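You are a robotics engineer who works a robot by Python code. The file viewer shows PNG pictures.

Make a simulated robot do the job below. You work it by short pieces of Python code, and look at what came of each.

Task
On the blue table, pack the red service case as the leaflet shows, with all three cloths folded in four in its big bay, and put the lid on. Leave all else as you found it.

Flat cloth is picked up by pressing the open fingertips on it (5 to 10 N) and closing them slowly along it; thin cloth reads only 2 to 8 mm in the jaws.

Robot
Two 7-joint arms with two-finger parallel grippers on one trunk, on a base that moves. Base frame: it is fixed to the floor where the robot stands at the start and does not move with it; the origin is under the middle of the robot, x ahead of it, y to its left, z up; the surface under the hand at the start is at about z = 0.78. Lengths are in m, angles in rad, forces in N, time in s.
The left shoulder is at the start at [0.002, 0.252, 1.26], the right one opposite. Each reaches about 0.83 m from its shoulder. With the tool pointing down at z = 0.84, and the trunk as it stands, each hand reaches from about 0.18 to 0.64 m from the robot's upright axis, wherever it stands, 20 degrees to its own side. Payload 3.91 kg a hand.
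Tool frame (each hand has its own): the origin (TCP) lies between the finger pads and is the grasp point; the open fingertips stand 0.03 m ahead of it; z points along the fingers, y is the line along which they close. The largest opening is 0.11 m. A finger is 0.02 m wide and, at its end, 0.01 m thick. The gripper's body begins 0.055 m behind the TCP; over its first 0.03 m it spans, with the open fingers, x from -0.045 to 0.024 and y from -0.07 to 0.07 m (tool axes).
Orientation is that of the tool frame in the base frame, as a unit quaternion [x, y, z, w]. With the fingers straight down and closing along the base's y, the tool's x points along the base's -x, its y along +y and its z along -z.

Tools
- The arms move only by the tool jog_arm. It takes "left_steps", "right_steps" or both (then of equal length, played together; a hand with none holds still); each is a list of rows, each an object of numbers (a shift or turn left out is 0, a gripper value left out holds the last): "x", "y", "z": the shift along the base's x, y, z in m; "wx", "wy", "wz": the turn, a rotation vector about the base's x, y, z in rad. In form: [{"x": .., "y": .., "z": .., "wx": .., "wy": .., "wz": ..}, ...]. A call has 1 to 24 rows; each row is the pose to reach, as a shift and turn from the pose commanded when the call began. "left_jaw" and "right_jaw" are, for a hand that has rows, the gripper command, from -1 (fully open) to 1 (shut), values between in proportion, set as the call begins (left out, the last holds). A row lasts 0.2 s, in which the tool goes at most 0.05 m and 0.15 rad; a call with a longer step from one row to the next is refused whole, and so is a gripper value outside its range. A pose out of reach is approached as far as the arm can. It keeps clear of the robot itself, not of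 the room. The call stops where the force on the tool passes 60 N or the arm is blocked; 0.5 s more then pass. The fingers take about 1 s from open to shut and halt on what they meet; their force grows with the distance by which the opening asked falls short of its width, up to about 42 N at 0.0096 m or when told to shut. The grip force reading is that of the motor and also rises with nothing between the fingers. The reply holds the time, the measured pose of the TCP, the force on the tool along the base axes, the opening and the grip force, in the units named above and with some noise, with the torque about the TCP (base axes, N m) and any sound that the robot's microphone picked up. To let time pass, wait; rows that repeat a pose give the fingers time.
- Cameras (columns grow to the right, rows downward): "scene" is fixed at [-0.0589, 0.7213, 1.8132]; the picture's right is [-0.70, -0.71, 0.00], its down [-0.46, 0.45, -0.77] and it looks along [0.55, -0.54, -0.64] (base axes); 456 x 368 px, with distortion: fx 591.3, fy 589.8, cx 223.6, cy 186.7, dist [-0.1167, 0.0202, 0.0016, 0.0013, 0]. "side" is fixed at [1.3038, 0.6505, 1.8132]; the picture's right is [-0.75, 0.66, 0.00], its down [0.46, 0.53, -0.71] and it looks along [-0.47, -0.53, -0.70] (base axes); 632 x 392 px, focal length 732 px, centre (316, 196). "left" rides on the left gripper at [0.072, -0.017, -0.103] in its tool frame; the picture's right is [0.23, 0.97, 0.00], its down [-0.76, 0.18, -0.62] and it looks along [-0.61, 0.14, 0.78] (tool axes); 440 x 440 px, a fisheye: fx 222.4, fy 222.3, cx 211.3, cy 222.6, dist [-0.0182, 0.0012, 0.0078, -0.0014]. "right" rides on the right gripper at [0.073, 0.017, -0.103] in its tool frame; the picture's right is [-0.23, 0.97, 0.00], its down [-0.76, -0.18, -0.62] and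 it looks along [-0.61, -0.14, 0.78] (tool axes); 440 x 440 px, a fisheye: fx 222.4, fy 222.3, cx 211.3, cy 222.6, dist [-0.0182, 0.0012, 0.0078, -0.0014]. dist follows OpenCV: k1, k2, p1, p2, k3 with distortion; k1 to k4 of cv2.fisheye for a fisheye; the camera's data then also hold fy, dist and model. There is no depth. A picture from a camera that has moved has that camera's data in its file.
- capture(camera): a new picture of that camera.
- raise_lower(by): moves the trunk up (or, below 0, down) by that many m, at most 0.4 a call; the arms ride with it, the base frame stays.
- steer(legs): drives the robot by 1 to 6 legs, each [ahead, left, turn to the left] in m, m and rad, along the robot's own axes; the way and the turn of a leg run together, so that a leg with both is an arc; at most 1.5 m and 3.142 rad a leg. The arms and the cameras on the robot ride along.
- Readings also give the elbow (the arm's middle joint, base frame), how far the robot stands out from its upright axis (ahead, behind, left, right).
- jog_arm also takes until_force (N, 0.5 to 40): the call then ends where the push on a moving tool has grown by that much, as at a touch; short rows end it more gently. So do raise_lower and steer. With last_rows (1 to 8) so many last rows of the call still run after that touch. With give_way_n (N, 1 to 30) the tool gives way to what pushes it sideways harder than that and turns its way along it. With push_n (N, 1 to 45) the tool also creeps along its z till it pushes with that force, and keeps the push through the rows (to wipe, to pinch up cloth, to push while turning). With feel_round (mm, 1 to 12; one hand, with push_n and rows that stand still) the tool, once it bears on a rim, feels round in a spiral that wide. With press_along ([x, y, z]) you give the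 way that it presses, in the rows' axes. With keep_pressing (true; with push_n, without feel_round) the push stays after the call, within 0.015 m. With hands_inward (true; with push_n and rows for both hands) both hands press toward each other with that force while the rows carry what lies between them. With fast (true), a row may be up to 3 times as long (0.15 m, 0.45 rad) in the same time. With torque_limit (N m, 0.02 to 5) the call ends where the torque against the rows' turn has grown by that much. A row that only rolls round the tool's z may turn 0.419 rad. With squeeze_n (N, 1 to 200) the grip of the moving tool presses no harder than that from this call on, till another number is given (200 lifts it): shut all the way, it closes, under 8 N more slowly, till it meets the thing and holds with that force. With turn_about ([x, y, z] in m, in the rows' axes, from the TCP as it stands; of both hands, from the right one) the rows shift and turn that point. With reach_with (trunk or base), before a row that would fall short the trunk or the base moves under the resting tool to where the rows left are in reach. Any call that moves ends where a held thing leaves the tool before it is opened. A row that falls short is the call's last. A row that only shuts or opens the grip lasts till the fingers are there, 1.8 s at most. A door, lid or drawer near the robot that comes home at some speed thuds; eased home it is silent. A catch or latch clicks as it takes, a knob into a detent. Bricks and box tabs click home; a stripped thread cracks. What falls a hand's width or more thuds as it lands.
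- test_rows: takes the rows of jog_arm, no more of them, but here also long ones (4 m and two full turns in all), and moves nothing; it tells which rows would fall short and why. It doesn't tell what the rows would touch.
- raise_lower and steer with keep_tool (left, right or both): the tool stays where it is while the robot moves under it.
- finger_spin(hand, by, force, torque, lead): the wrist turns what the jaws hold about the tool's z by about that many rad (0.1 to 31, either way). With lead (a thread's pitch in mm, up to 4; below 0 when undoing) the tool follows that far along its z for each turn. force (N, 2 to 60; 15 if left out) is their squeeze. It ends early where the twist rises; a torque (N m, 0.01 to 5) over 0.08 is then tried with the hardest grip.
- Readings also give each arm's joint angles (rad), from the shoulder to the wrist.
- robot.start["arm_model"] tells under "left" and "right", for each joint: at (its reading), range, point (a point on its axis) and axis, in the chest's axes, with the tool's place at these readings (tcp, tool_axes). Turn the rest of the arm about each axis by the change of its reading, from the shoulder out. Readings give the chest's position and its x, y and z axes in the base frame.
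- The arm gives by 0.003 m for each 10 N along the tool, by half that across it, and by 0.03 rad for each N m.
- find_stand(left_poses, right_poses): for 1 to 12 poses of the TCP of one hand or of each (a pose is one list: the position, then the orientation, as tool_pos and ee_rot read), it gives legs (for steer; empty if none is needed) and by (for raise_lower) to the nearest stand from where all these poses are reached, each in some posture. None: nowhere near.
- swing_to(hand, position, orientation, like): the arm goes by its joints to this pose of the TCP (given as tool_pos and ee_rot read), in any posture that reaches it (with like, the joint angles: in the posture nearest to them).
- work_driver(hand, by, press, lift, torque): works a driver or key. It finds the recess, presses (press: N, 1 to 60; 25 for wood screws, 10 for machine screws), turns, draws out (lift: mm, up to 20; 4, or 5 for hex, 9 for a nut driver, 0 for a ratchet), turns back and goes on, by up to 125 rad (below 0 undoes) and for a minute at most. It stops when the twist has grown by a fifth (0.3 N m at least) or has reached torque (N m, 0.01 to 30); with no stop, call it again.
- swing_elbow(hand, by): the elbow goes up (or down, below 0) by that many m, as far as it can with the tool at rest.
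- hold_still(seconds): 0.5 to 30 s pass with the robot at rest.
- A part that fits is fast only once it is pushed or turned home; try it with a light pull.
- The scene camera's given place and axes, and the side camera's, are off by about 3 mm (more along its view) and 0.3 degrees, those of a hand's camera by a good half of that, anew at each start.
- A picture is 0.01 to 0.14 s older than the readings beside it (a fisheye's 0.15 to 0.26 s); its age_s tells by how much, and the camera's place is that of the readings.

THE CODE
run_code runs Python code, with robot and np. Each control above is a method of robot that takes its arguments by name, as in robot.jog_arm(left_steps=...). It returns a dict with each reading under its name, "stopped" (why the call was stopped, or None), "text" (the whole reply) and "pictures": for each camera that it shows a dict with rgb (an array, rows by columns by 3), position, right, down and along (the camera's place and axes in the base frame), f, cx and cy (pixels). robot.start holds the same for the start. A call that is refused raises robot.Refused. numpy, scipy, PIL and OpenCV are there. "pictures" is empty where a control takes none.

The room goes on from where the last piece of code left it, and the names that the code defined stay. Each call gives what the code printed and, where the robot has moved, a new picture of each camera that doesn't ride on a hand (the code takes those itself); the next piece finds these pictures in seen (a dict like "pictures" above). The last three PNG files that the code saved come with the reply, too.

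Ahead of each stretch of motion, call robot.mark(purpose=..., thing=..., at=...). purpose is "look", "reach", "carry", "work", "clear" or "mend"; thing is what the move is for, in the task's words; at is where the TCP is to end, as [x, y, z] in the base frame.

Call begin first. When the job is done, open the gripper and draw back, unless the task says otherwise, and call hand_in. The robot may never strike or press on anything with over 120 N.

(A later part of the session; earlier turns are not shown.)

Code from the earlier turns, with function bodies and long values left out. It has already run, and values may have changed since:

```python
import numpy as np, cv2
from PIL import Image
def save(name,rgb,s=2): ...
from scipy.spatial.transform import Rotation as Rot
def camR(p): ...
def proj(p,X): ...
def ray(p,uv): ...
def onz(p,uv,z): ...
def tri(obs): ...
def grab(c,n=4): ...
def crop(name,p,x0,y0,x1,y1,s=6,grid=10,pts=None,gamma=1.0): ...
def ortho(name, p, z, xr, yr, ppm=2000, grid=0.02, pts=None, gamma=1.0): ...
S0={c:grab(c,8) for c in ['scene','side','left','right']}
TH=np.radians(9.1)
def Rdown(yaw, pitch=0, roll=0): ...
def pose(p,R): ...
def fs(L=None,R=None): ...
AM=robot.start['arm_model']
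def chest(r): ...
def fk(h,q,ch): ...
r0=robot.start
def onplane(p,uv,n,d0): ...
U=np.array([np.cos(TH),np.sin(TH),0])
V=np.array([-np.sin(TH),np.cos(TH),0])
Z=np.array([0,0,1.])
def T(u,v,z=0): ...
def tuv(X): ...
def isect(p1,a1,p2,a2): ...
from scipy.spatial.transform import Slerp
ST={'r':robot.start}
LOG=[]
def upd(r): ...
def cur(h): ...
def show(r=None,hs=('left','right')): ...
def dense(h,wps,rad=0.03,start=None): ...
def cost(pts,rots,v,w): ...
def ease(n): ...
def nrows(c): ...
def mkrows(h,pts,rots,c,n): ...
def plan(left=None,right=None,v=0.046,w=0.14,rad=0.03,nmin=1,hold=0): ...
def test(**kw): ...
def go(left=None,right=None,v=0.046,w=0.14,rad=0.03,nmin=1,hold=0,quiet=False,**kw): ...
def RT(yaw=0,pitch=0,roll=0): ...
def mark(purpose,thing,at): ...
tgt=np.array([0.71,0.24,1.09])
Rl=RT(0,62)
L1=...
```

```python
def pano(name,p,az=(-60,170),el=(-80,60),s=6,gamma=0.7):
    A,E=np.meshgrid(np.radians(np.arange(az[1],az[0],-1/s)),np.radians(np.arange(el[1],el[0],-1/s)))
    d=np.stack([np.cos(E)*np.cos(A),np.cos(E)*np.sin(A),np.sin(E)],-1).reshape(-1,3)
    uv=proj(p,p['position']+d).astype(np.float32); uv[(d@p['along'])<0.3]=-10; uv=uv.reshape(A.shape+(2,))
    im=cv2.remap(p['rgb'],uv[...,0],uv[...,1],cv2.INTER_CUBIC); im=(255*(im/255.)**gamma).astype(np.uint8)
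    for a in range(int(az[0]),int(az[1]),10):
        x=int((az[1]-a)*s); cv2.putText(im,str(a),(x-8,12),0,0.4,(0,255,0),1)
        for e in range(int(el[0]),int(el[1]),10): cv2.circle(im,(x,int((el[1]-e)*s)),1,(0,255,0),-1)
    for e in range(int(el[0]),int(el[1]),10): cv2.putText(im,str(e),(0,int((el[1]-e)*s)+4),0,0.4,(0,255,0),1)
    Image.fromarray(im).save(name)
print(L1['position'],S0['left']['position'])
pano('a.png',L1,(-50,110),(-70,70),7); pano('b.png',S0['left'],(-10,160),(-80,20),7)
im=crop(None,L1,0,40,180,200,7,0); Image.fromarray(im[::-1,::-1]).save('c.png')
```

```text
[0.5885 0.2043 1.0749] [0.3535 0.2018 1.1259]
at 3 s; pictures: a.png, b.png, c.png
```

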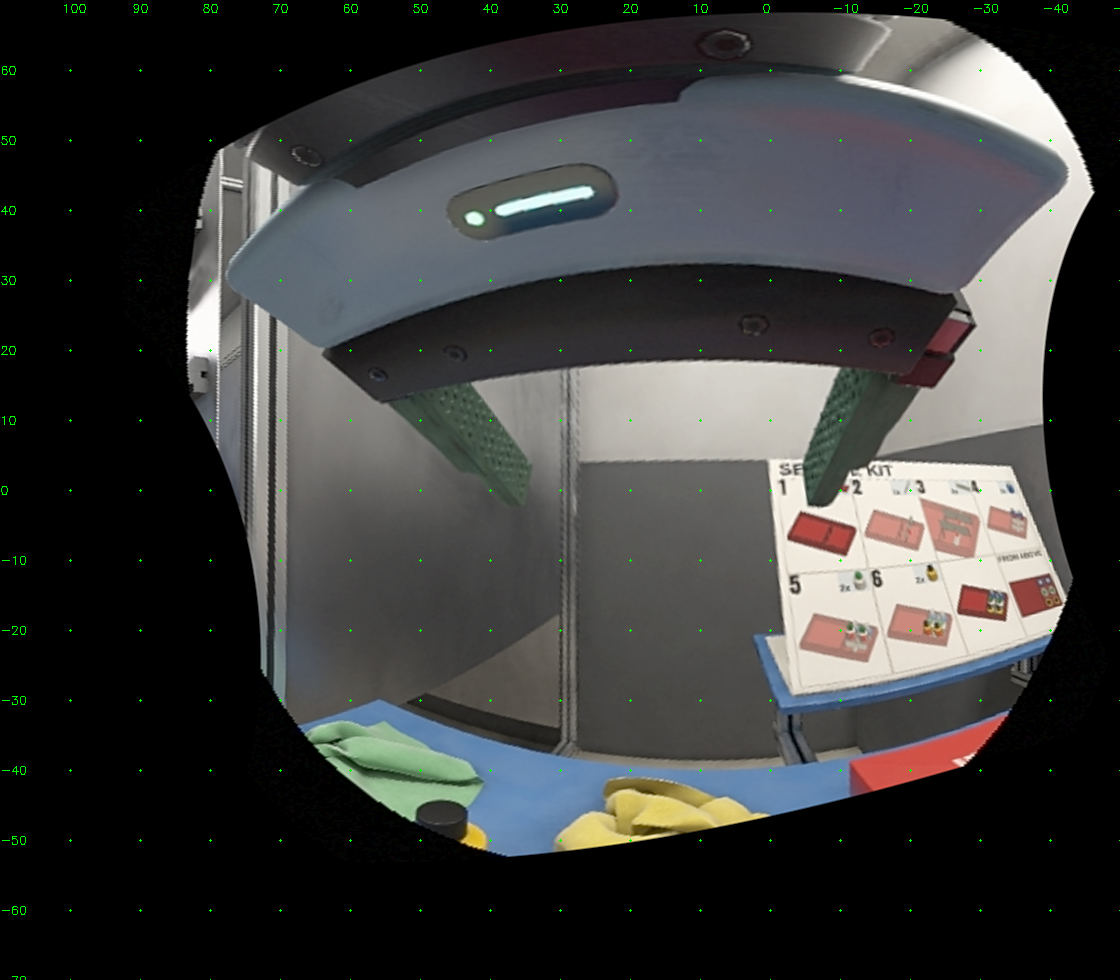

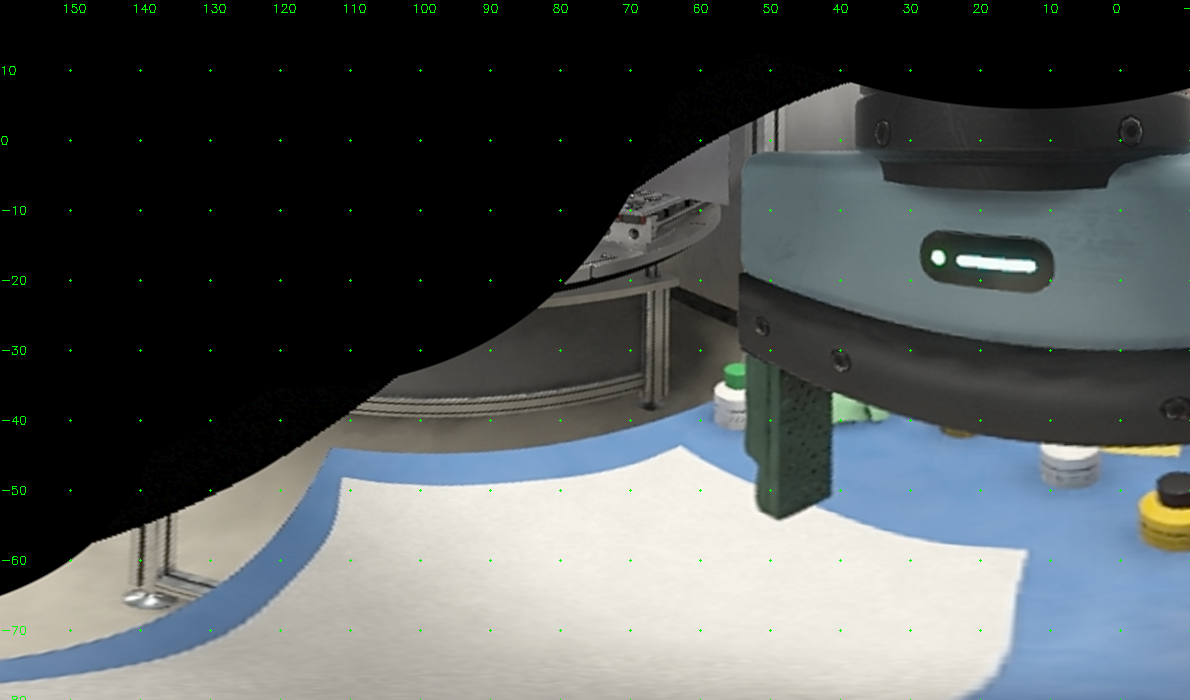

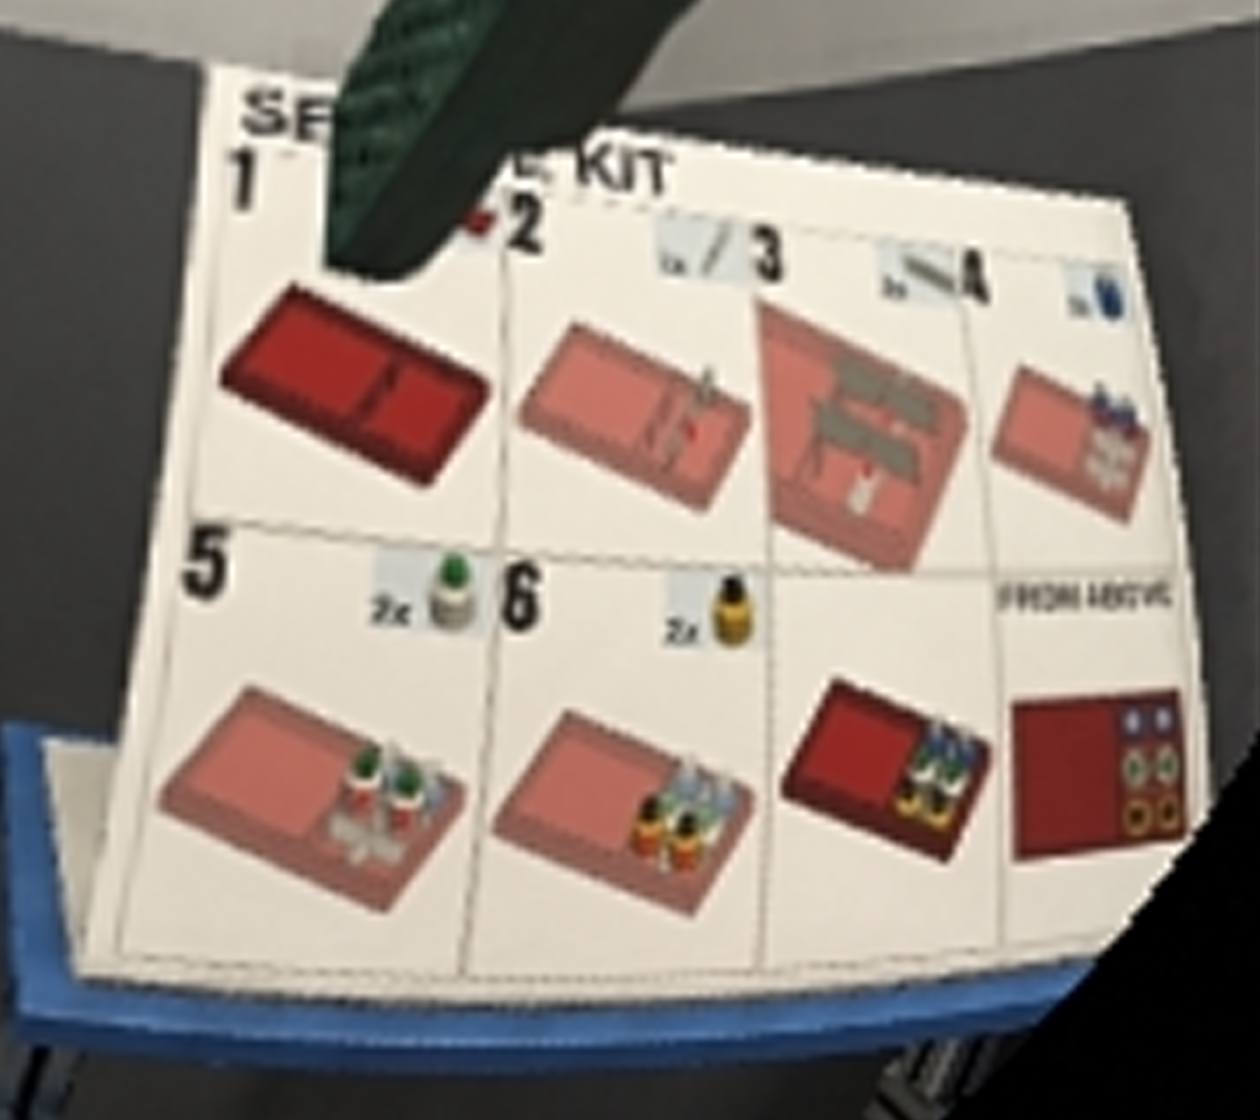

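```python
print(ST['r']['stands out'],ST['r']['left_elbow'],ST['r']['left_joint angles'])
rgb=S0['left']['rgb'].astype(float)
for (x,y) in [(285,12),(295,12),(310,8),(330,32),(345,30),(360,45),(390,60),(260,10),(240,10)]: print((x,y),rgb[y-2:y+3,x-2:x+3].mean((0,1)).round())
def jac(h,q,ch):
    tcp,Rt,pts,axs=fk(h,q,ch); return tcp,Rt,pts,np.vstack([np.cross(axs,tcp-pts).T,axs.T])
def track(h,q,ch,pts,rots,W=None):
    q=np.array(q,float); lim=np.array(AM[h]['range']); out=[]
    for p,R in zip(pts,rots):
        for it in range(3):
            tcp,Rt,P,J=jac(h,q,ch); e=np.r_[p-tcp,(R*Rot.from_matrix(Rt).inv()).as_rotvec()]
            act=np.ones(7,bool)
            for k in range(4):
                Ja=J*act; dq=Ja.T@np.linalg.solve(Ja@Ja.T+1e-5*np.eye(6),e)
                bad=((q+dq>lim[:,1])|(q+dq<lim[:,0]))&act
                if not bad.any(): break
                act&=~bad
            q=np.clip(q+dq,lim[:,0],lim[:,1])
        tcp,Rt,P,J=jac(h,q,ch); out.append((q.copy(),P[3],np.linalg.norm(tcp-p)))
    return out
pts,rots=dense('left',[(tgt,Rl)],start=(np.array(r0['left_tool_pos']),Rot.from_quat(r0['left_ee_rot'])))
o=track('left',r0['left_joint angles'],chest(r0),pts,rots); print(o[-1])
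```

```text
[0.75, 0.28, 0.47, 0.4] [0.298, 0.3983, 1.2078] [1.511, 0.543, -1.513, 1.281, 0.417, -0.948, 1.295]
(285, 12) [178. 170. 149.]
(295, 12) [170. 161. 142.]
(310, 8) [161. 153. 134.]
(330, 32) [165. 156. 136.]
(345, 30) [158. 150. 130.]
(360, 45) [144. 135. 116.]
(390, 60) [123. 116.  99.]
(260, 10) [178. 167. 146.]
(240, 10) [190. 181. 158.]
(array([ 1.5195,  0.5417, -1.5315,  1.2802,  0.4181, -0.9419,  1.305 ]), array([0.2988, 0.3979, 1.2103]), np.float64(6.461808273579443e-11))
at 3 s; pictures: none, as the robot has not moved
```

```python
def chest_at(u0,v0,head_deg,ch0=None):
    # chest pose for the base at (u0,v0) with base-frame heading head_deg, trunk as now
    r=ST['r']; c,C=ch0 or chest(r); bx,by,bh=r['robot x, y, heading']
    Rz=Rot.from_euler('z',np.radians(head_deg)-bh).as_matrix()
    return Rz@(c-np.array([bx,by,0]))+T(u0,v0,0), Rz@C
def sim(h,wps,q=None,ch=None,rad=0.03,label=''):
    r=ST['r']; q=r[h+'_joint angles'] if q is None else q; ch=ch or chest(r)
    tcp,Rt,P,_=fk(h,q,ch)
    pts,rots=dense(h,wps,rad,start=(tcp,Rot.from_matrix(Rt)))
    o=track(h,q,ch,pts[::2],rots[::2])+[]
    o+=track(h,o[-1][0],ch,pts[-1:],rots[-1:])
    Q=np.array([x[0] for x in o]); E=tuv(np.array([x[1] for x in o])); err=max(x[2] for x in o); lim=np.array(AM[h]['range'])
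    mg=np.minimum(Q-lim[:,0],lim[:,1]-Q).min(0)
    print(label,h,'elb v[%.3f,%.3f] u[%.2f,%.2f] zmin %.2f'%(E[:,1].min(),E[:,1].max(),E[:,0].min(),E[:,0].max(),E[:,2].min()),'end',np.round(E[-1],3),'err %.4f'%err,'minmargin j%d %.2f'%(mg.argmin()+1,mg.min()),'q',np.round(Q[-1],2))
    return Q[-1]
def swivel(h,q,ch,n=60,step=0.04):
    # walk along the self-motion both ways; returns list of (q,elbow)
    lim=np.array(AM[h]['range']); tcp0,R0,P,_=fk(h,q,ch); R0=Rot.from_matrix(R0); res=[]
    for sg in (1,-1):
        qq=np.array(q,float); prev=None; lst=[]
        for i in range(n):
            _,_,P,J=jac(h,qq,ch); nv=np.linalg.svd(J)[2][-1]
            if prev is None: nv=nv*np.sign(nv[2])*sg
            elif nv@prev<0: nv=-nv
            prev=nv; qq=qq+nv*step
            for it in range(2):
                tcp,Rt,P,J=jac(h,qq,ch); e=np.r_[tcp0-tcp,(R0*Rot.from_matrix(Rt).inv()).as_rotvec()]; qq=qq+np.linalg.pinv(J)@e
            if (qq<lim[:,0]).any() or (qq>lim[:,1]).any(): break
            lst.append((qq.copy(),tuv(fk(h,qq,ch)[2][3])))
        res.append(lst)
    return res[1][::-1]+[(np.array(q,float),tuv(fk(h,q,ch)[2][3]))]+res[0]
print(tuv(cur('right')[0]),tuv(ST['r']['right_elbow']))
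for yaw in (-90,90):
  for (u0,v0) in [(0.13,0.12),(0.12,0.13)]:
    print('---',yaw,u0,v0)
    q=sim('right',[(T(0.50,-0.25,0.95),RT(yaw))],label='pre')
    ch=chest_at(u0,v0,0)
    q=sim('right',[(T(0.655,-0.205,0.92),RT(yaw)),(T(0.655,-0.205,0.845),)],q,ch,label='grasp')
    q=sim('right',[(T(0.655,-0.205,0.92),),(T(0.43,-0.18,0.92),RT(0)),(T(0.43,-0.18,0.845),)],q,ch,label='long')
    q=sim('right',[(T(0.43,-0.18,0.92),),(T(0.62,-0.195,0.92),RT(yaw)),(T(0.62,-0.195,0.845),)],q,ch,label='g2')
    q=sim('right',[(T(0.62,-0.195,0.92),),(T(0.395,-0.18,0.91),RT(yaw)),(T(0.395,-0.18,0.845),)],q,ch,label='s2')
```

```text
[ 0.4044 -0.2711  0.9021] [ 0.1268 -0.3526  0.9879]
--- -90 0.13 0.12
pre right elb v[-0.352,-0.288] u[0.13,0.21] zmin 0.99 end [ 0.211 -0.288  1.04 ] err 0.0000 minmargin j6 0.00 q [ 0.88  0.03 -0.31  1.27  0.25 -2.    1.73]
grasp right elb v[-0.198,-0.167] u[0.34,0.35] zmin 1.04 end [ 0.347 -0.191  1.056] err 0.0000 minmargin j6 0.01 q [ 0.94  0.09 -0.29  0.81  0.27 -1.6   1.55]
long right elb v[-0.326,-0.191] u[0.16,0.35] zmin 1.00 end [ 0.158 -0.32   0.995] err 0.0000 minmargin j6 0.00 q [ 0.38  0.62 -0.58  1.95  0.67 -1.78  0.54]
g2 right elb v[-0.326,-0.208] u[0.16,0.32] zmin 1.00 end [ 0.312 -0.208  1.023] err 0.0000 minmargin j6 0.00 q [ 0.81  0.16 -0.36  1.09  0.35 -1.7   1.65]
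s2 right elb v[-0.318,-0.208] u[0.12,0.32] zmin 0.98 end [ 0.121 -0.314  0.984] err 0.0000 minmargin j6 0.00 q [ 0.24  0.61 -0.48  2.06  0.61 -1.82  2.08]
--- -90 0.12 0.13
pre right elb v[-0.352,-0.288] u[0.13,0.21] zmin 0.99 end [ 0.211 -0.288  1.04 ] err 0.0000 minmargin j6 0.00 q [ 0.88  0.03 -0.31  1.27  0.25 -2.    1.73]
grasp right elb v[-0.190,-0.157] u[0.33,0.35] zmin 1.04 end [ 0.349 -0.182  1.072] err 0.0000 minmargin j6 0.01 q [ 1.01  0.09 -0.28  0.69  0.27 -1.54  1.52]
long right elb v[-0.312,-0.182] u[0.15,0.35] zmin 0.99 end [ 0.152 -0.307  0.993] err 0.0000 minmargin j6 0.00 q [ 0.39  0.6  -0.54  1.91  0.66 -1.78  0.49]
g2 right elb v[-0.312,-0.195] u[0.15,0.31] zmin 0.99 end [ 0.311 -0.195  1.031] err 0.0000 minmargin j6 0.00 q [ 0.84  0.15 -0.32  1.01  0.32 -1.68  1.6 ]
s2 right elb v[-0.306,-0.195] u[0.12,0.31] zmin 0.98 end [ 0.116 -0.301  0.983] err 0.0000 minmargin j6 0.00 q [ 0.25  0.59 -0.45  2.02  0.61 -1.82  2.04]
--- 90 0.13 0.12
pre right elb v[-0.374,-0.352] u[0.13,0.22] zmin 0.99 end [ 0.221 -0.37   1.086] err 0.0000 minmargin j6 0.00 q [ 1.06  0.3  -0.82  1.27  0.82 -1.81 -1.09]
grasp right elb v[-0.260,-0.238] u[0.35,0.35] zmin 1.08 end [ 0.352 -0.238  1.084] err 0.0000 minmargin j6 0.19 q [ 1.06  0.27 -0.84  0.8   0.79 -1.48 -1.39]
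long right elb v[-0.312,-0.238] u[0.15,0.35] zmin 0.98 end [ 0.151 -0.301  0.981] err 0.0000 minmargin j6 0.00 q [ 0.33  0.55 -0.49  1.95  0.6  -1.83  0.47]
g2 right elb v[-0.316,-0.270] u[0.15,0.32] zmin 0.98 end [ 0.322 -0.27   1.066] err 0.0000 minmargin j6 0.01 q [ 0.97  0.39 -0.89  1.09  0.83 -1.54 -1.25]
s2 right elb v[-0.380,-0.270] u[0.15,0.32] zmin 1.04 end [ 0.154 -0.373  1.041] err 0.0000 minmargin j6 0.22 q [ 0.47  0.83 -0.83  2.06  0.81 -1.62 -0.83]
--- 90 0.12 0.13
pre right elb v[-0.374,-0.352] u[0.13,0.22] zmin 0.99 end [ 0.221 -0.37   1.086] err 0.0000 minmargin j6 0.00 q [ 1.06  0.3  -0.82  1.27  0.82 -1.81 -1.09]
grasp right elb v[-0.248,-0.220] u[0.34,0.35] zmin 1.09 end [ 0.353 -0.22   1.095] err 0.0000 minmargin j6 0.19 q [ 1.1   0.24 -0.84  0.69  0.79 -1.44 -1.45]
long right elb v[-0.301,-0.220] u[0.15,0.35] zmin 0.98 end [ 0.147 -0.29   0.981] err 0.0000 minmargin j6 0.01 q [ 0.35  0.54 -0.47  1.91  0.6  -1.83  0.43]
g2 right elb v[-0.305,-0.255] u[0.15,0.32] zmin 0.98 end [ 0.319 -0.255  1.071] err 0.0000 minmargin j6 0.01 q [ 1.    0.37 -0.87  1.01  0.83 -1.52 -1.3 ]
s2 right elb v[-0.370,-0.255] u[0.15,0.32] zmin 1.04 end [ 0.146 -0.362  1.041] err 0.0000 minmargin j6 0.22 q [ 0.47  0.83 -0.8   2.02  0.82 -1.62 -0.87]
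at 3 s; pictures: none, as the robot has not moved
```

```python
ch=chest(ST['r'])
pL=T(0.48,0.16,1.0); RL=RT(0,25)
q=sim('left',[(pL,RL)])
sw=swivel('left',q,ch)
for qq,e in sw[::5]: print(np.round(qq,2),np.round(e,3))
```

```text
left elb v[0.346,0.451] u[0.30,0.36] zmin 1.20 end [0.301 0.451 1.2  ] err 0.0000 minmargin j4 0.44 q [ 1.43  0.9  -1.53  2.07  0.91 -1.41  1.39]
[ 2.22  0.57 -2.56  2.07  1.1  -0.8   1.81] [0.327 0.372 1.384]
[ 2.15  0.66 -2.44  2.07  1.09 -0.9   1.74] [0.326 0.393 1.36 ]
[ 2.06  0.73 -2.32  2.07  1.07 -0.99  1.68] [0.324 0.411 1.336]
[ 1.96  0.79 -2.19  2.07  1.05 -1.08  1.62] [0.322 0.425 1.311]
[ 1.86  0.83 -2.06  2.07  1.02 -1.16  1.57] [0.318 0.435 1.287]
[ 1.75  0.86 -1.92  2.07  1.   -1.23  1.52] [0.314 0.442 1.263]
[ 1.63  0.88 -1.79  2.07  0.97 -1.3   1.47] [0.31  0.447 1.24 ]
[ 1.52  0.89 -1.65  2.07  0.94 -1.36  1.43] [0.305 0.45  1.218]
[ 1.4   0.9  -1.51  2.07  0.91 -1.42  1.38] [0.3   0.451 1.196]
[ 1.29  0.89 -1.37  2.07  0.87 -1.48  1.33] [0.294 0.45  1.174]
[ 1.17  0.87 -1.23  2.07  0.83 -1.54  1.28] [0.288 0.447 1.152]
[ 1.07  0.83 -1.1   2.07  0.79 -1.6   1.22] [0.281 0.442 1.129]
[ 0.96  0.79 -0.96  2.07  0.74 -1.67  1.16] [0.273 0.434 1.105]
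[ 0.87  0.74 -0.84  2.07  0.68 -1.73  1.08] [0.265 0.423 1.082]
[ 0.78  0.67 -0.72  2.07  0.62 -1.79  1.  ] [0.256 0.408 1.059]
[ 0.71  0.6  -0.61  2.07  0.54 -1.84  0.91] [0.246 0.39  1.036]
[ 0.65  0.51 -0.51  2.07  0.46 -1.9   0.82] [0.236 0.369 1.016]
[ 0.59  0.42 -0.42  2.07  0.37 -1.94  0.71] [0.225 0.346 0.998]
[ 0.55  0.33 -0.34  2.07  0.27 -1.97  0.6 ] [0.215 0.32  0.983]
[ 0.52  0.23 -0.26  2.07  0.17 -2.    0.49] [0.206 0.292 0.972]
at 3 s; pictures: none, as the robot has not moved
```

```python
pL=T(0.50,0.15,1.0); RL=RT(0,32)
q=sim('left',[(pL,RL)])
sw=swivel('left',q,ch)
qq,e=min([s for s in sw if s[1][2]<1.15],key=lambda s:abs(s[1][1]-0.29)); print(qq,e)
mark('clear','leaflet',pL)
r=upd(robot.swing_to(hand='left',position=[float(x) for x in pL],orientation=[float(x) for x in RL.as_quat()],like=[float(x) for x in qq])); show(r); print(r['stands out'])
```

```text
left elb v[0.346,0.442] u[0.31,0.36] zmin 1.19 end [0.306 0.442 1.194] err 0.0000 minmargin j4 0.46 q [ 1.41  0.86 -1.55  2.05  0.76 -1.39  1.43]
[ 0.5133  0.2306 -0.2976  2.0531  0.0944 -1.8562  0.4933] [0.2024 0.2912 0.9699]
t 5.2 stopped: None | base [0.0021, -0.0008, 0.0] chest [-0.0172, 0.0, 1.2625] trunk [-0.514, 0.0]
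  left uvz [0.5003 0.1505 1.0004] zdir [ 0.528 -0.    -0.849] yaw -0.1 F [ 0.5  0.1 -0.4] w 0.11 gf 0.0 elb [0.242 0.378 1.026] q [ 0.68  0.55 -0.61  2.05  0.39 -1.76  0.87]
  right uvz [ 0.4044 -0.2711  0.9019] zdir [-0.006  0.003 -1.   ] yaw -9.6 F [ 0.1 -0.1  0.1] w 0.11 gf 0.0 elb [ 0.127 -0.353  0.988] q [ 0.62  0.27 -0.43  1.67  0.47 -2.    0.5 ]
[0.51, 0.28, 0.49, 0.4]
at 5 s; pictures: scene, side
```

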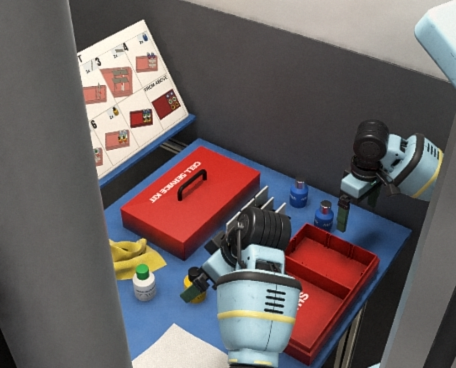

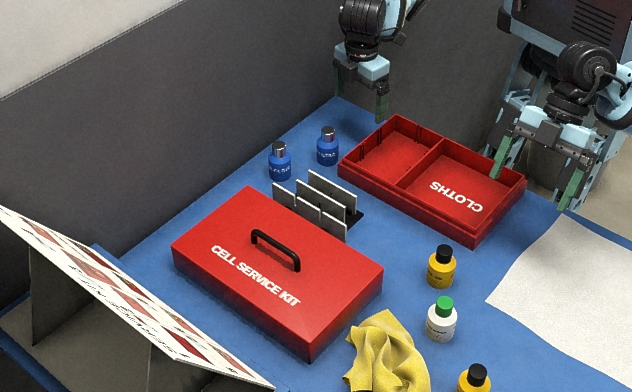

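```python
L2=grab('left',4); SC2=grab('scene',6); SD2=grab('side',6)
mark('clear','left elbow off the fence',pL)
r=upd(robot.swing_elbow(hand='left',by=-0.056)); show(r); print(r['stands out'])
def orthoT(name,p,z,ur,vr,ppm=2000,grid=0.02,pts=None,gamma=1.0,lines=None):
    W=int((vr[1]-vr[0])*ppm); H=int((ur[1]-ur[0])*ppm)
    vv=vr[1]-np.arange(W)/ppm; uu=ur[1]-np.arange(H)/ppm
    VV,UU=np.meshgrid(vv,uu); X=UU.reshape(-1,1)*U+VV.reshape(-1,1)*V+z*Z
    uv=proj(p,X).astype(np.float32); uv[((X-p['position'])@p['along'])<0]=-10; uv=uv.reshape(H,W,2)
    im=cv2.remap(p['rgb'],uv[...,0],uv[...,1],cv2.INTER_CUBIC)
    if gamma!=1: im=(255*(im/255.)**gamma).astype(np.uint8)
    px=lambda u,v:(int(round((vr[1]-v)*ppm)),int(round((ur[1]-u)*ppm)))
    if grid:
        f='%.2f' if grid>=0.01 else '%.3f'
        for v in np.arange(np.ceil(vr[0]/grid)*grid,vr[1],grid):
            x=px(0,v)[0]; cv2.line(im,(x,0),(x,8),(0,255,0),1); cv2.putText(im,f%v,(x-14,20),0,0.35,(0,255,0),1)
        for u in np.arange(np.ceil(ur[0]/grid)*grid,ur[1],grid):
            y=px(u,0)[1]; cv2.line(im,(0,y),(8,y),(0,255,0),1); cv2.putText(im,f%u,(10,y+4),0,0.35,(0,255,0),1)
            for v in np.arange(np.ceil(vr[0]/grid)*grid,vr[1],grid): cv2.circle(im,px(u,v),1,(0,255,0),-1)
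    if pts is not None:
        for q in pts: cv2.drawMarker(im,px(q[0],q[1]),(0,255,255),0,9,1)
    if lines is not None:
        for a,b in lines: cv2.line(im,px(a[0],a[1]),px(b[0],b[1]),(0,255,255),1)
    if name: Image.fromarray(im).save(name)
    return im
orthoT('a.png',L2,0.78,(0.25,1.05),(-0.45,0.55),1200,0.05);
```

```text
t 6.4 stopped: None | base [0.0021, -0.0008, 0.0] chest [-0.0184, 0.0002, 1.2631] trunk [-0.514, 0.0]
  left uvz [0.5001 0.15   0.9999] zdir [ 0.532  0.002 -0.847] yaw 0.0 F [0.5 0.  0. ] w 0.11 gf 0.0 elb [0.205 0.3   0.974] q [ 0.52  0.26 -0.32  2.05  0.12 -1.85  0.53]
  right uvz [ 0.4044 -0.271   0.9017] zdir [-0.006  0.003 -1.   ] yaw -9.6 F [ 0.1 -0.   0.1] w 0.11 gf 0.1 elb [ 0.126 -0.352  0.989] q [ 0.61  0.27 -0.43  1.66  0.47 -2.    0.5 ]
[0.51, 0.28, 0.4, 0.4]
at 6 s; pictures: scene, side, a.png
```

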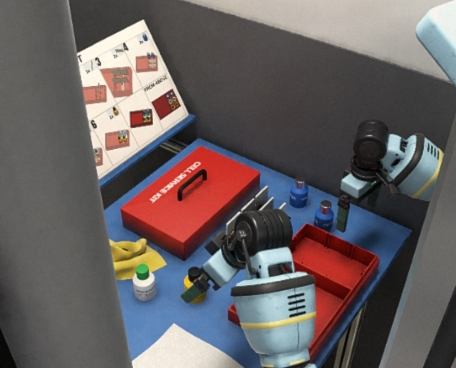

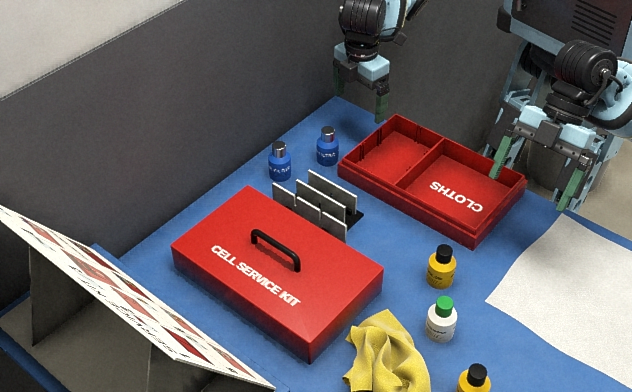

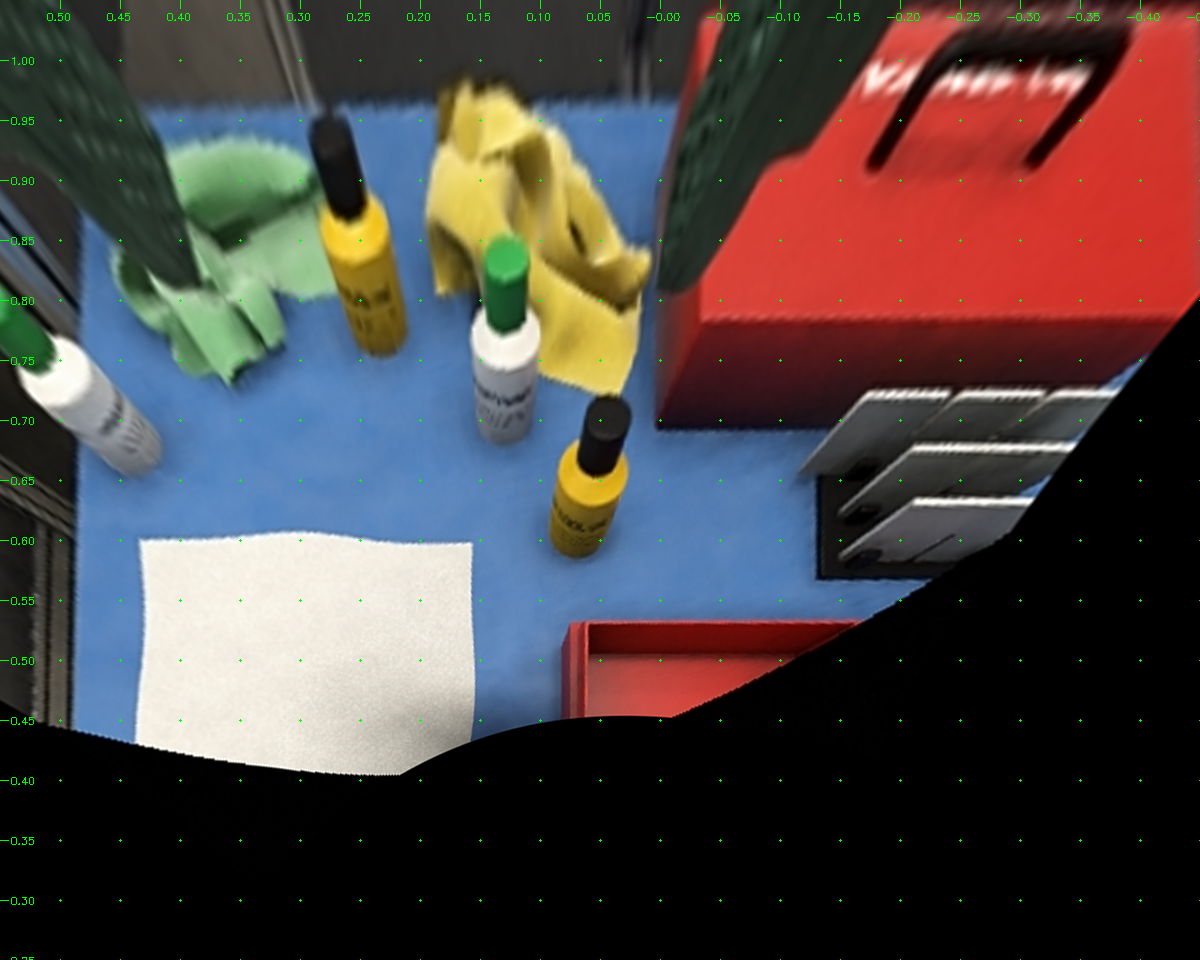

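```python
l1=T(0.06,0.11); l2=T(0.07,0.01)
mark('reach','long divider',cur('right')[0]+l1+l2)
r=upd(robot.steer(legs=[[float(l1[0]),float(l1[1]),0.0],[float(l2[0]),float(l2[1]),0.0]])); show(r); print(r['stands out'])
R1=grab('right',6)
crop('a.png',R1,0,0,440,300,3,20,gamma=0.8);
```

```text
t 9.3 stopped: None | base [0.1079, 0.1369, -0.003] chest [0.0899, 0.1389, 1.2631] trunk [-0.515, -0.001]
  left uvz [0.6292 0.2696 1.0002] zdir [ 0.532  0.002 -0.847] yaw 0.0 F [0.4 0.1 0.4] w 0.11 gf 0.1 elb [0.335 0.421 0.974] q [ 0.52  0.26 -0.33  2.05  0.12 -1.85  0.53]
  right uvz [ 0.5335 -0.151   0.9022] zdir [-0.005  0.005 -1.   ] yaw -9.6 F [-0.3 -0.2  0. ] w 0.11 gf 0.1 elb [ 0.255 -0.232  0.989] q [ 0.61  0.27 -0.43  1.66  0.47 -2.    0.5 ]
[0.5, 0.28, 0.4, 0.4]
at 9 s; pictures: scene, side, a.png
```

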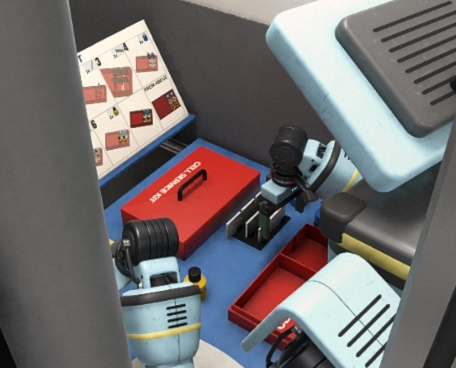

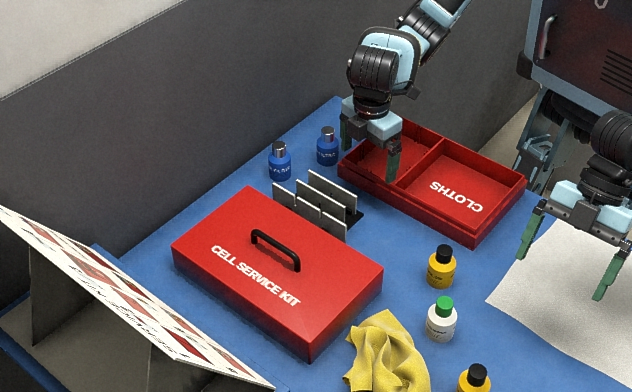

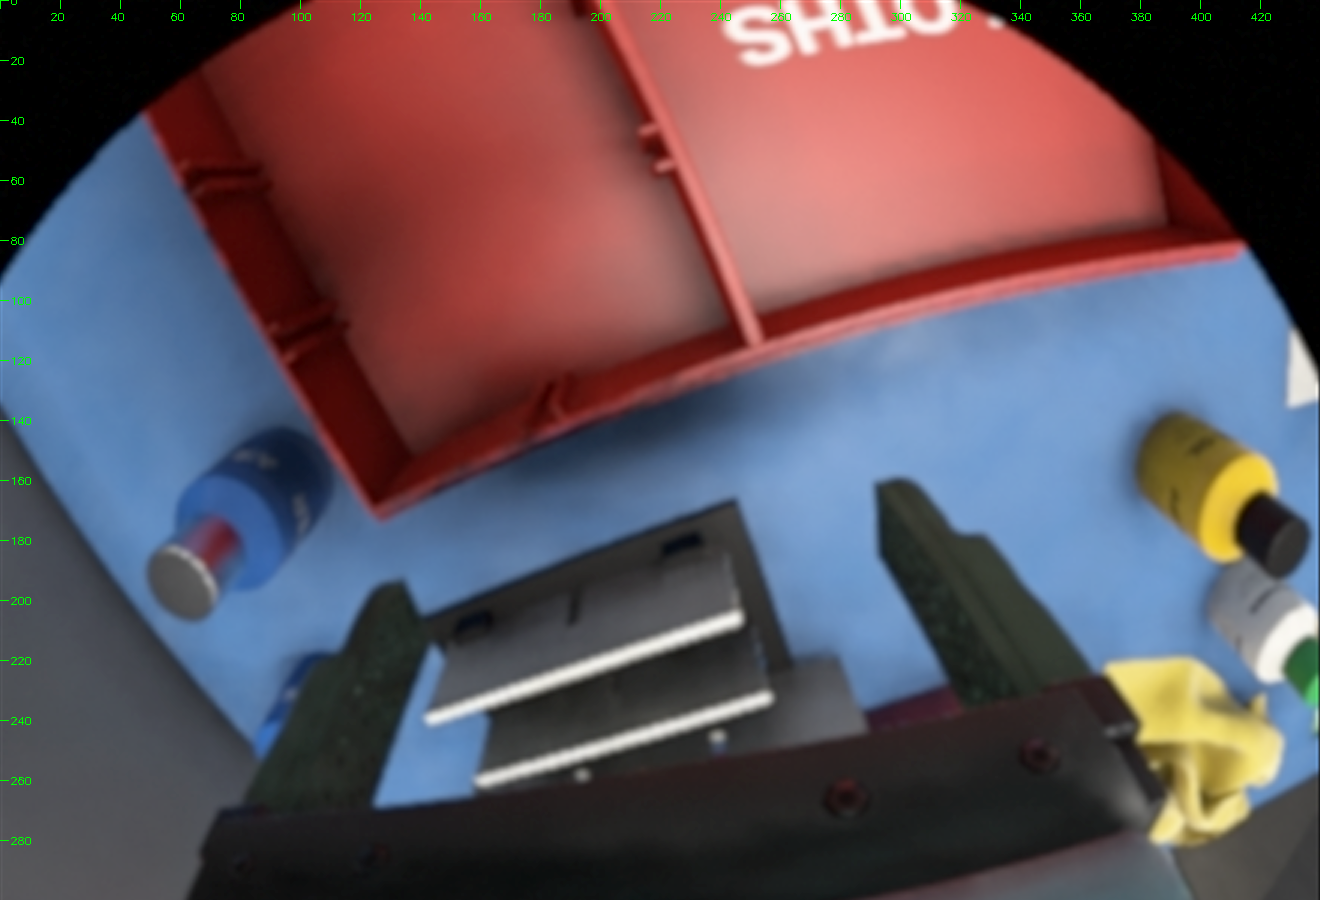

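```python
def trit(obs):
    X,res=tri(obs); return tuv(X),res
print(trit([(S0['right'],(283,231)),(R1,(127,172))]))
print(trit([(S0['right'],(377,198)),(R1,(251.5,114.5))]))
print('rib',trit([(S0['right'],(374.5,150.5)),(R1,(215.5,43.5))]),trit([(S0['right'],(375,159)),(R1,(220.5,55.5))]))
zr=0.83
orthoT('a.png',S0['right'],zr,(0.31,0.55),(-0.26,-0.04),5000,0.01,gamma=0.8);
orthoT('b.png',R1,zr,(0.37,0.68),(-0.31,-0.07),4500,0.01,gamma=0.8);
orthoT('c.png',SD2,zr,(0.29,0.70),(-0.34,0.1),3000,0.02,gamma=0.8);
```

```text
(array([ 0.5117, -0.2283,  0.8228]), [array([ 0.1, -0.1]), array([-0. ,  0.1])])
(array([ 0.5067, -0.1049,  0.8278]), [array([ 0.1, -0.1]), array([-0.1,  0.2])])
rib (array([ 0.4431, -0.11  ,  0.8289]), [array([ 0.6, -0.7]), array([-0.6,  1.1])]) (array([ 0.4533, -0.11  ,  0.8288]), [array([ 0.3, -0.4]), array([-0.3,  0.6])])
at 9 s; pictures: a.png, b.png, c.png
```

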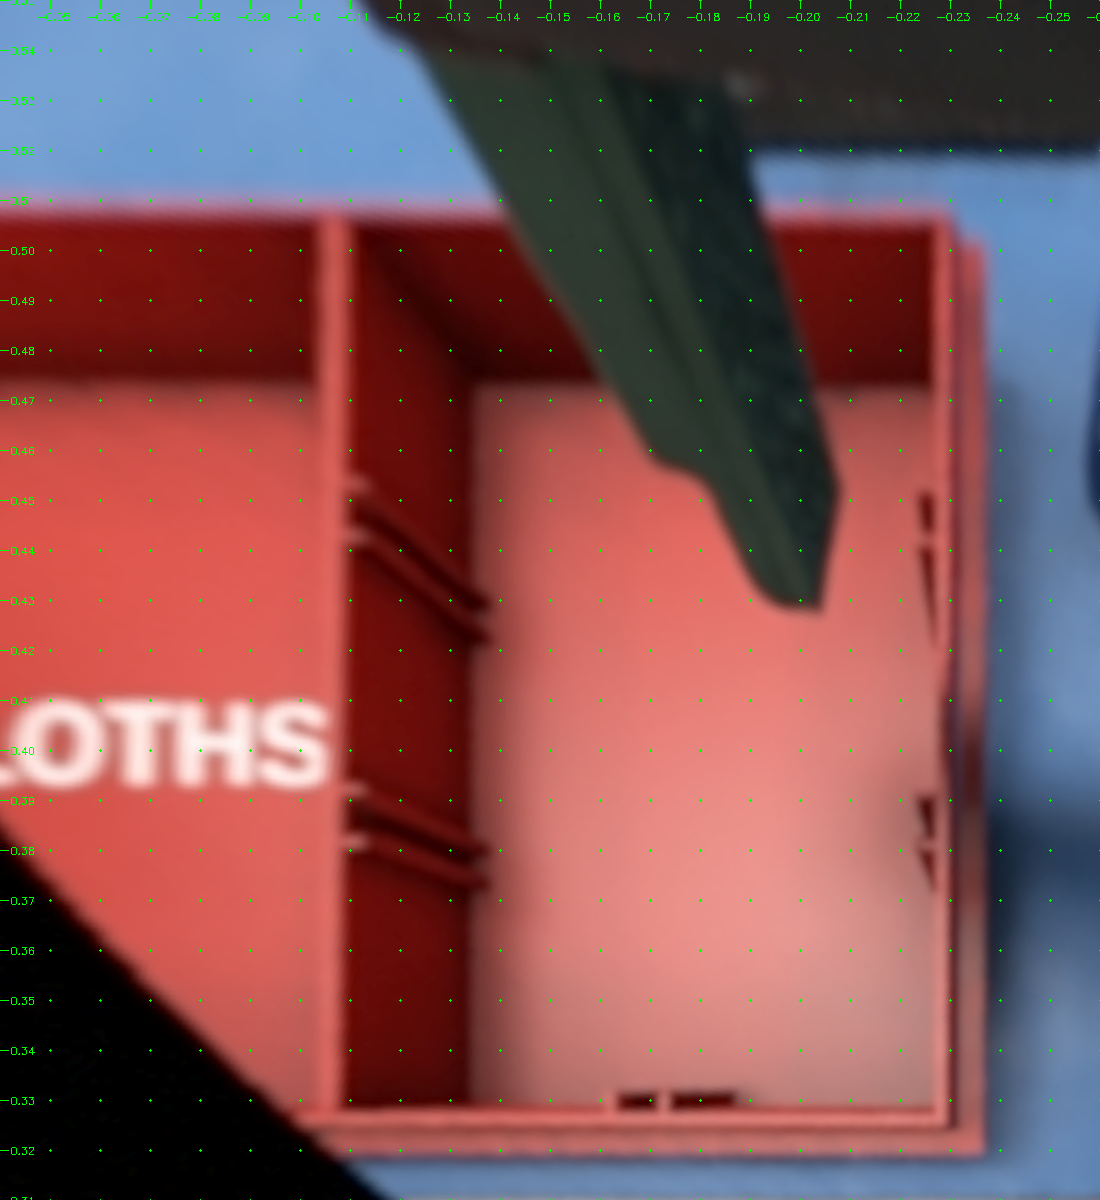

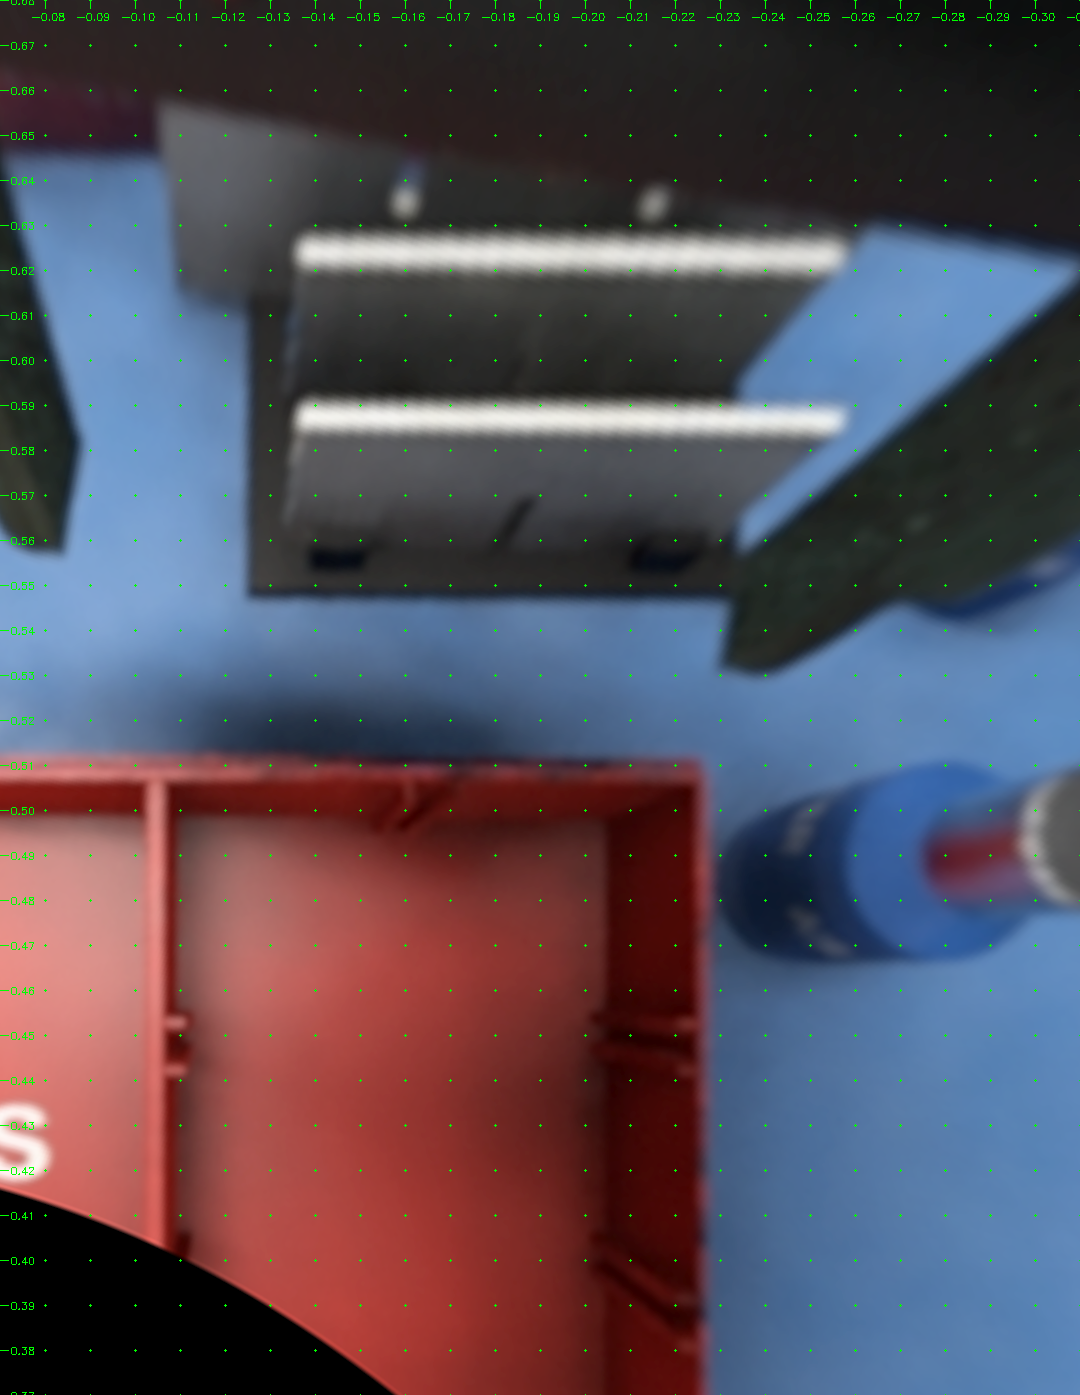

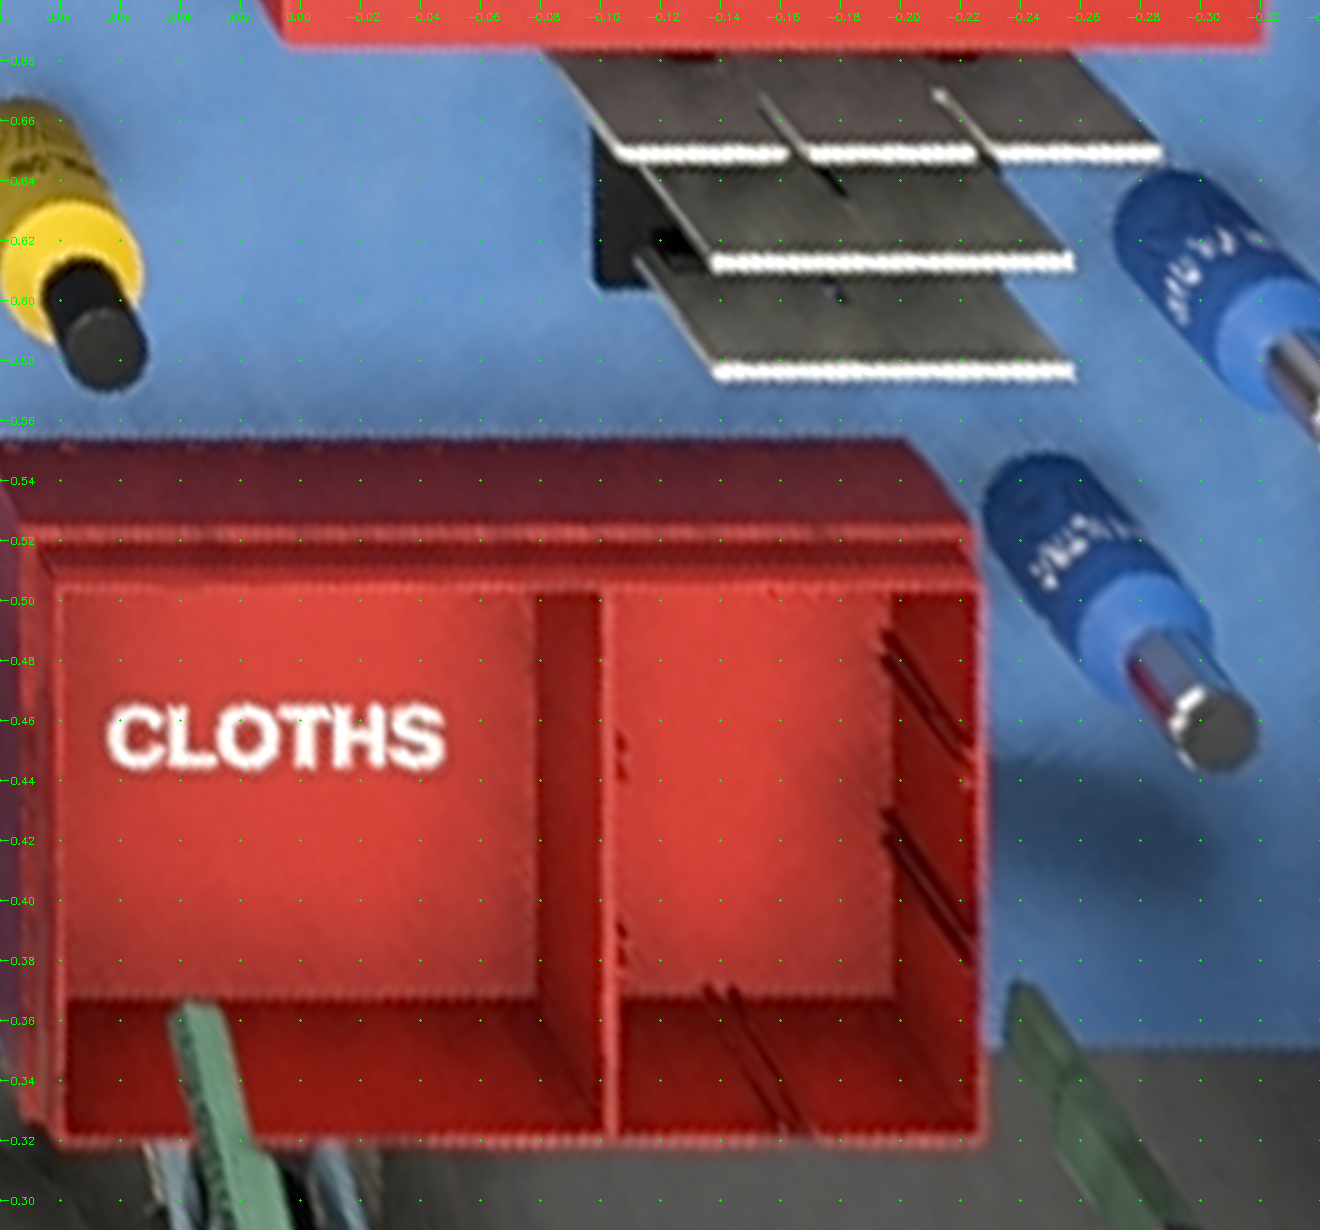

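```python
def jaw(w): return float(np.clip(1-w/0.055,-1,1))
wp=[(T(0.61,-0.18,0.905),RT(-62)),(T(0.656,-0.195,0.88),RT(-90.3))]
sim('right',wp)
if test(right=wp):
    mark('reach','long divider',T(0.656,-0.195,0.841))
    go(right=wp,right_jaw=jaw(0.02))
    R2=grab('right',6)
    crop('a.png',R2,60,0,380,300,4,20,gamma=0.8)
    orthoT('b.png',R2,0.834,(0.56,0.72),(-0.31,-0.07),5000,0.01,gamma=0.8);
```

```text
right elb v[-0.232,-0.172] u[0.25,0.35] zmin 0.99 end [ 0.349 -0.172  1.053] err 0.0000 minmargin j6 0.01 q [ 0.93  0.02 -0.13  0.92  0.11 -1.72  1.51]
12 rows: every row is in reach
t 12.9 stopped: None | base [0.1082, 0.137, -0.003] chest [0.0907, 0.1394, 1.2633] trunk [-0.515, -0.001]
  right uvz [ 0.657  -0.195   0.8795] zdir [ 0.     0.003 -1.   ] yaw -90.2 F [-0.1 -0.2  0.1] w 0.0205 gf 0.0 elb [ 0.349 -0.184  1.055] q [ 0.94  0.06 -0.23  0.91  0.22 -1.71  1.56]
  >> right joints allow a turn about the tool's z of: [1.745, -4.887]
at 13 s; pictures: scene, side, a.png, b.png
```

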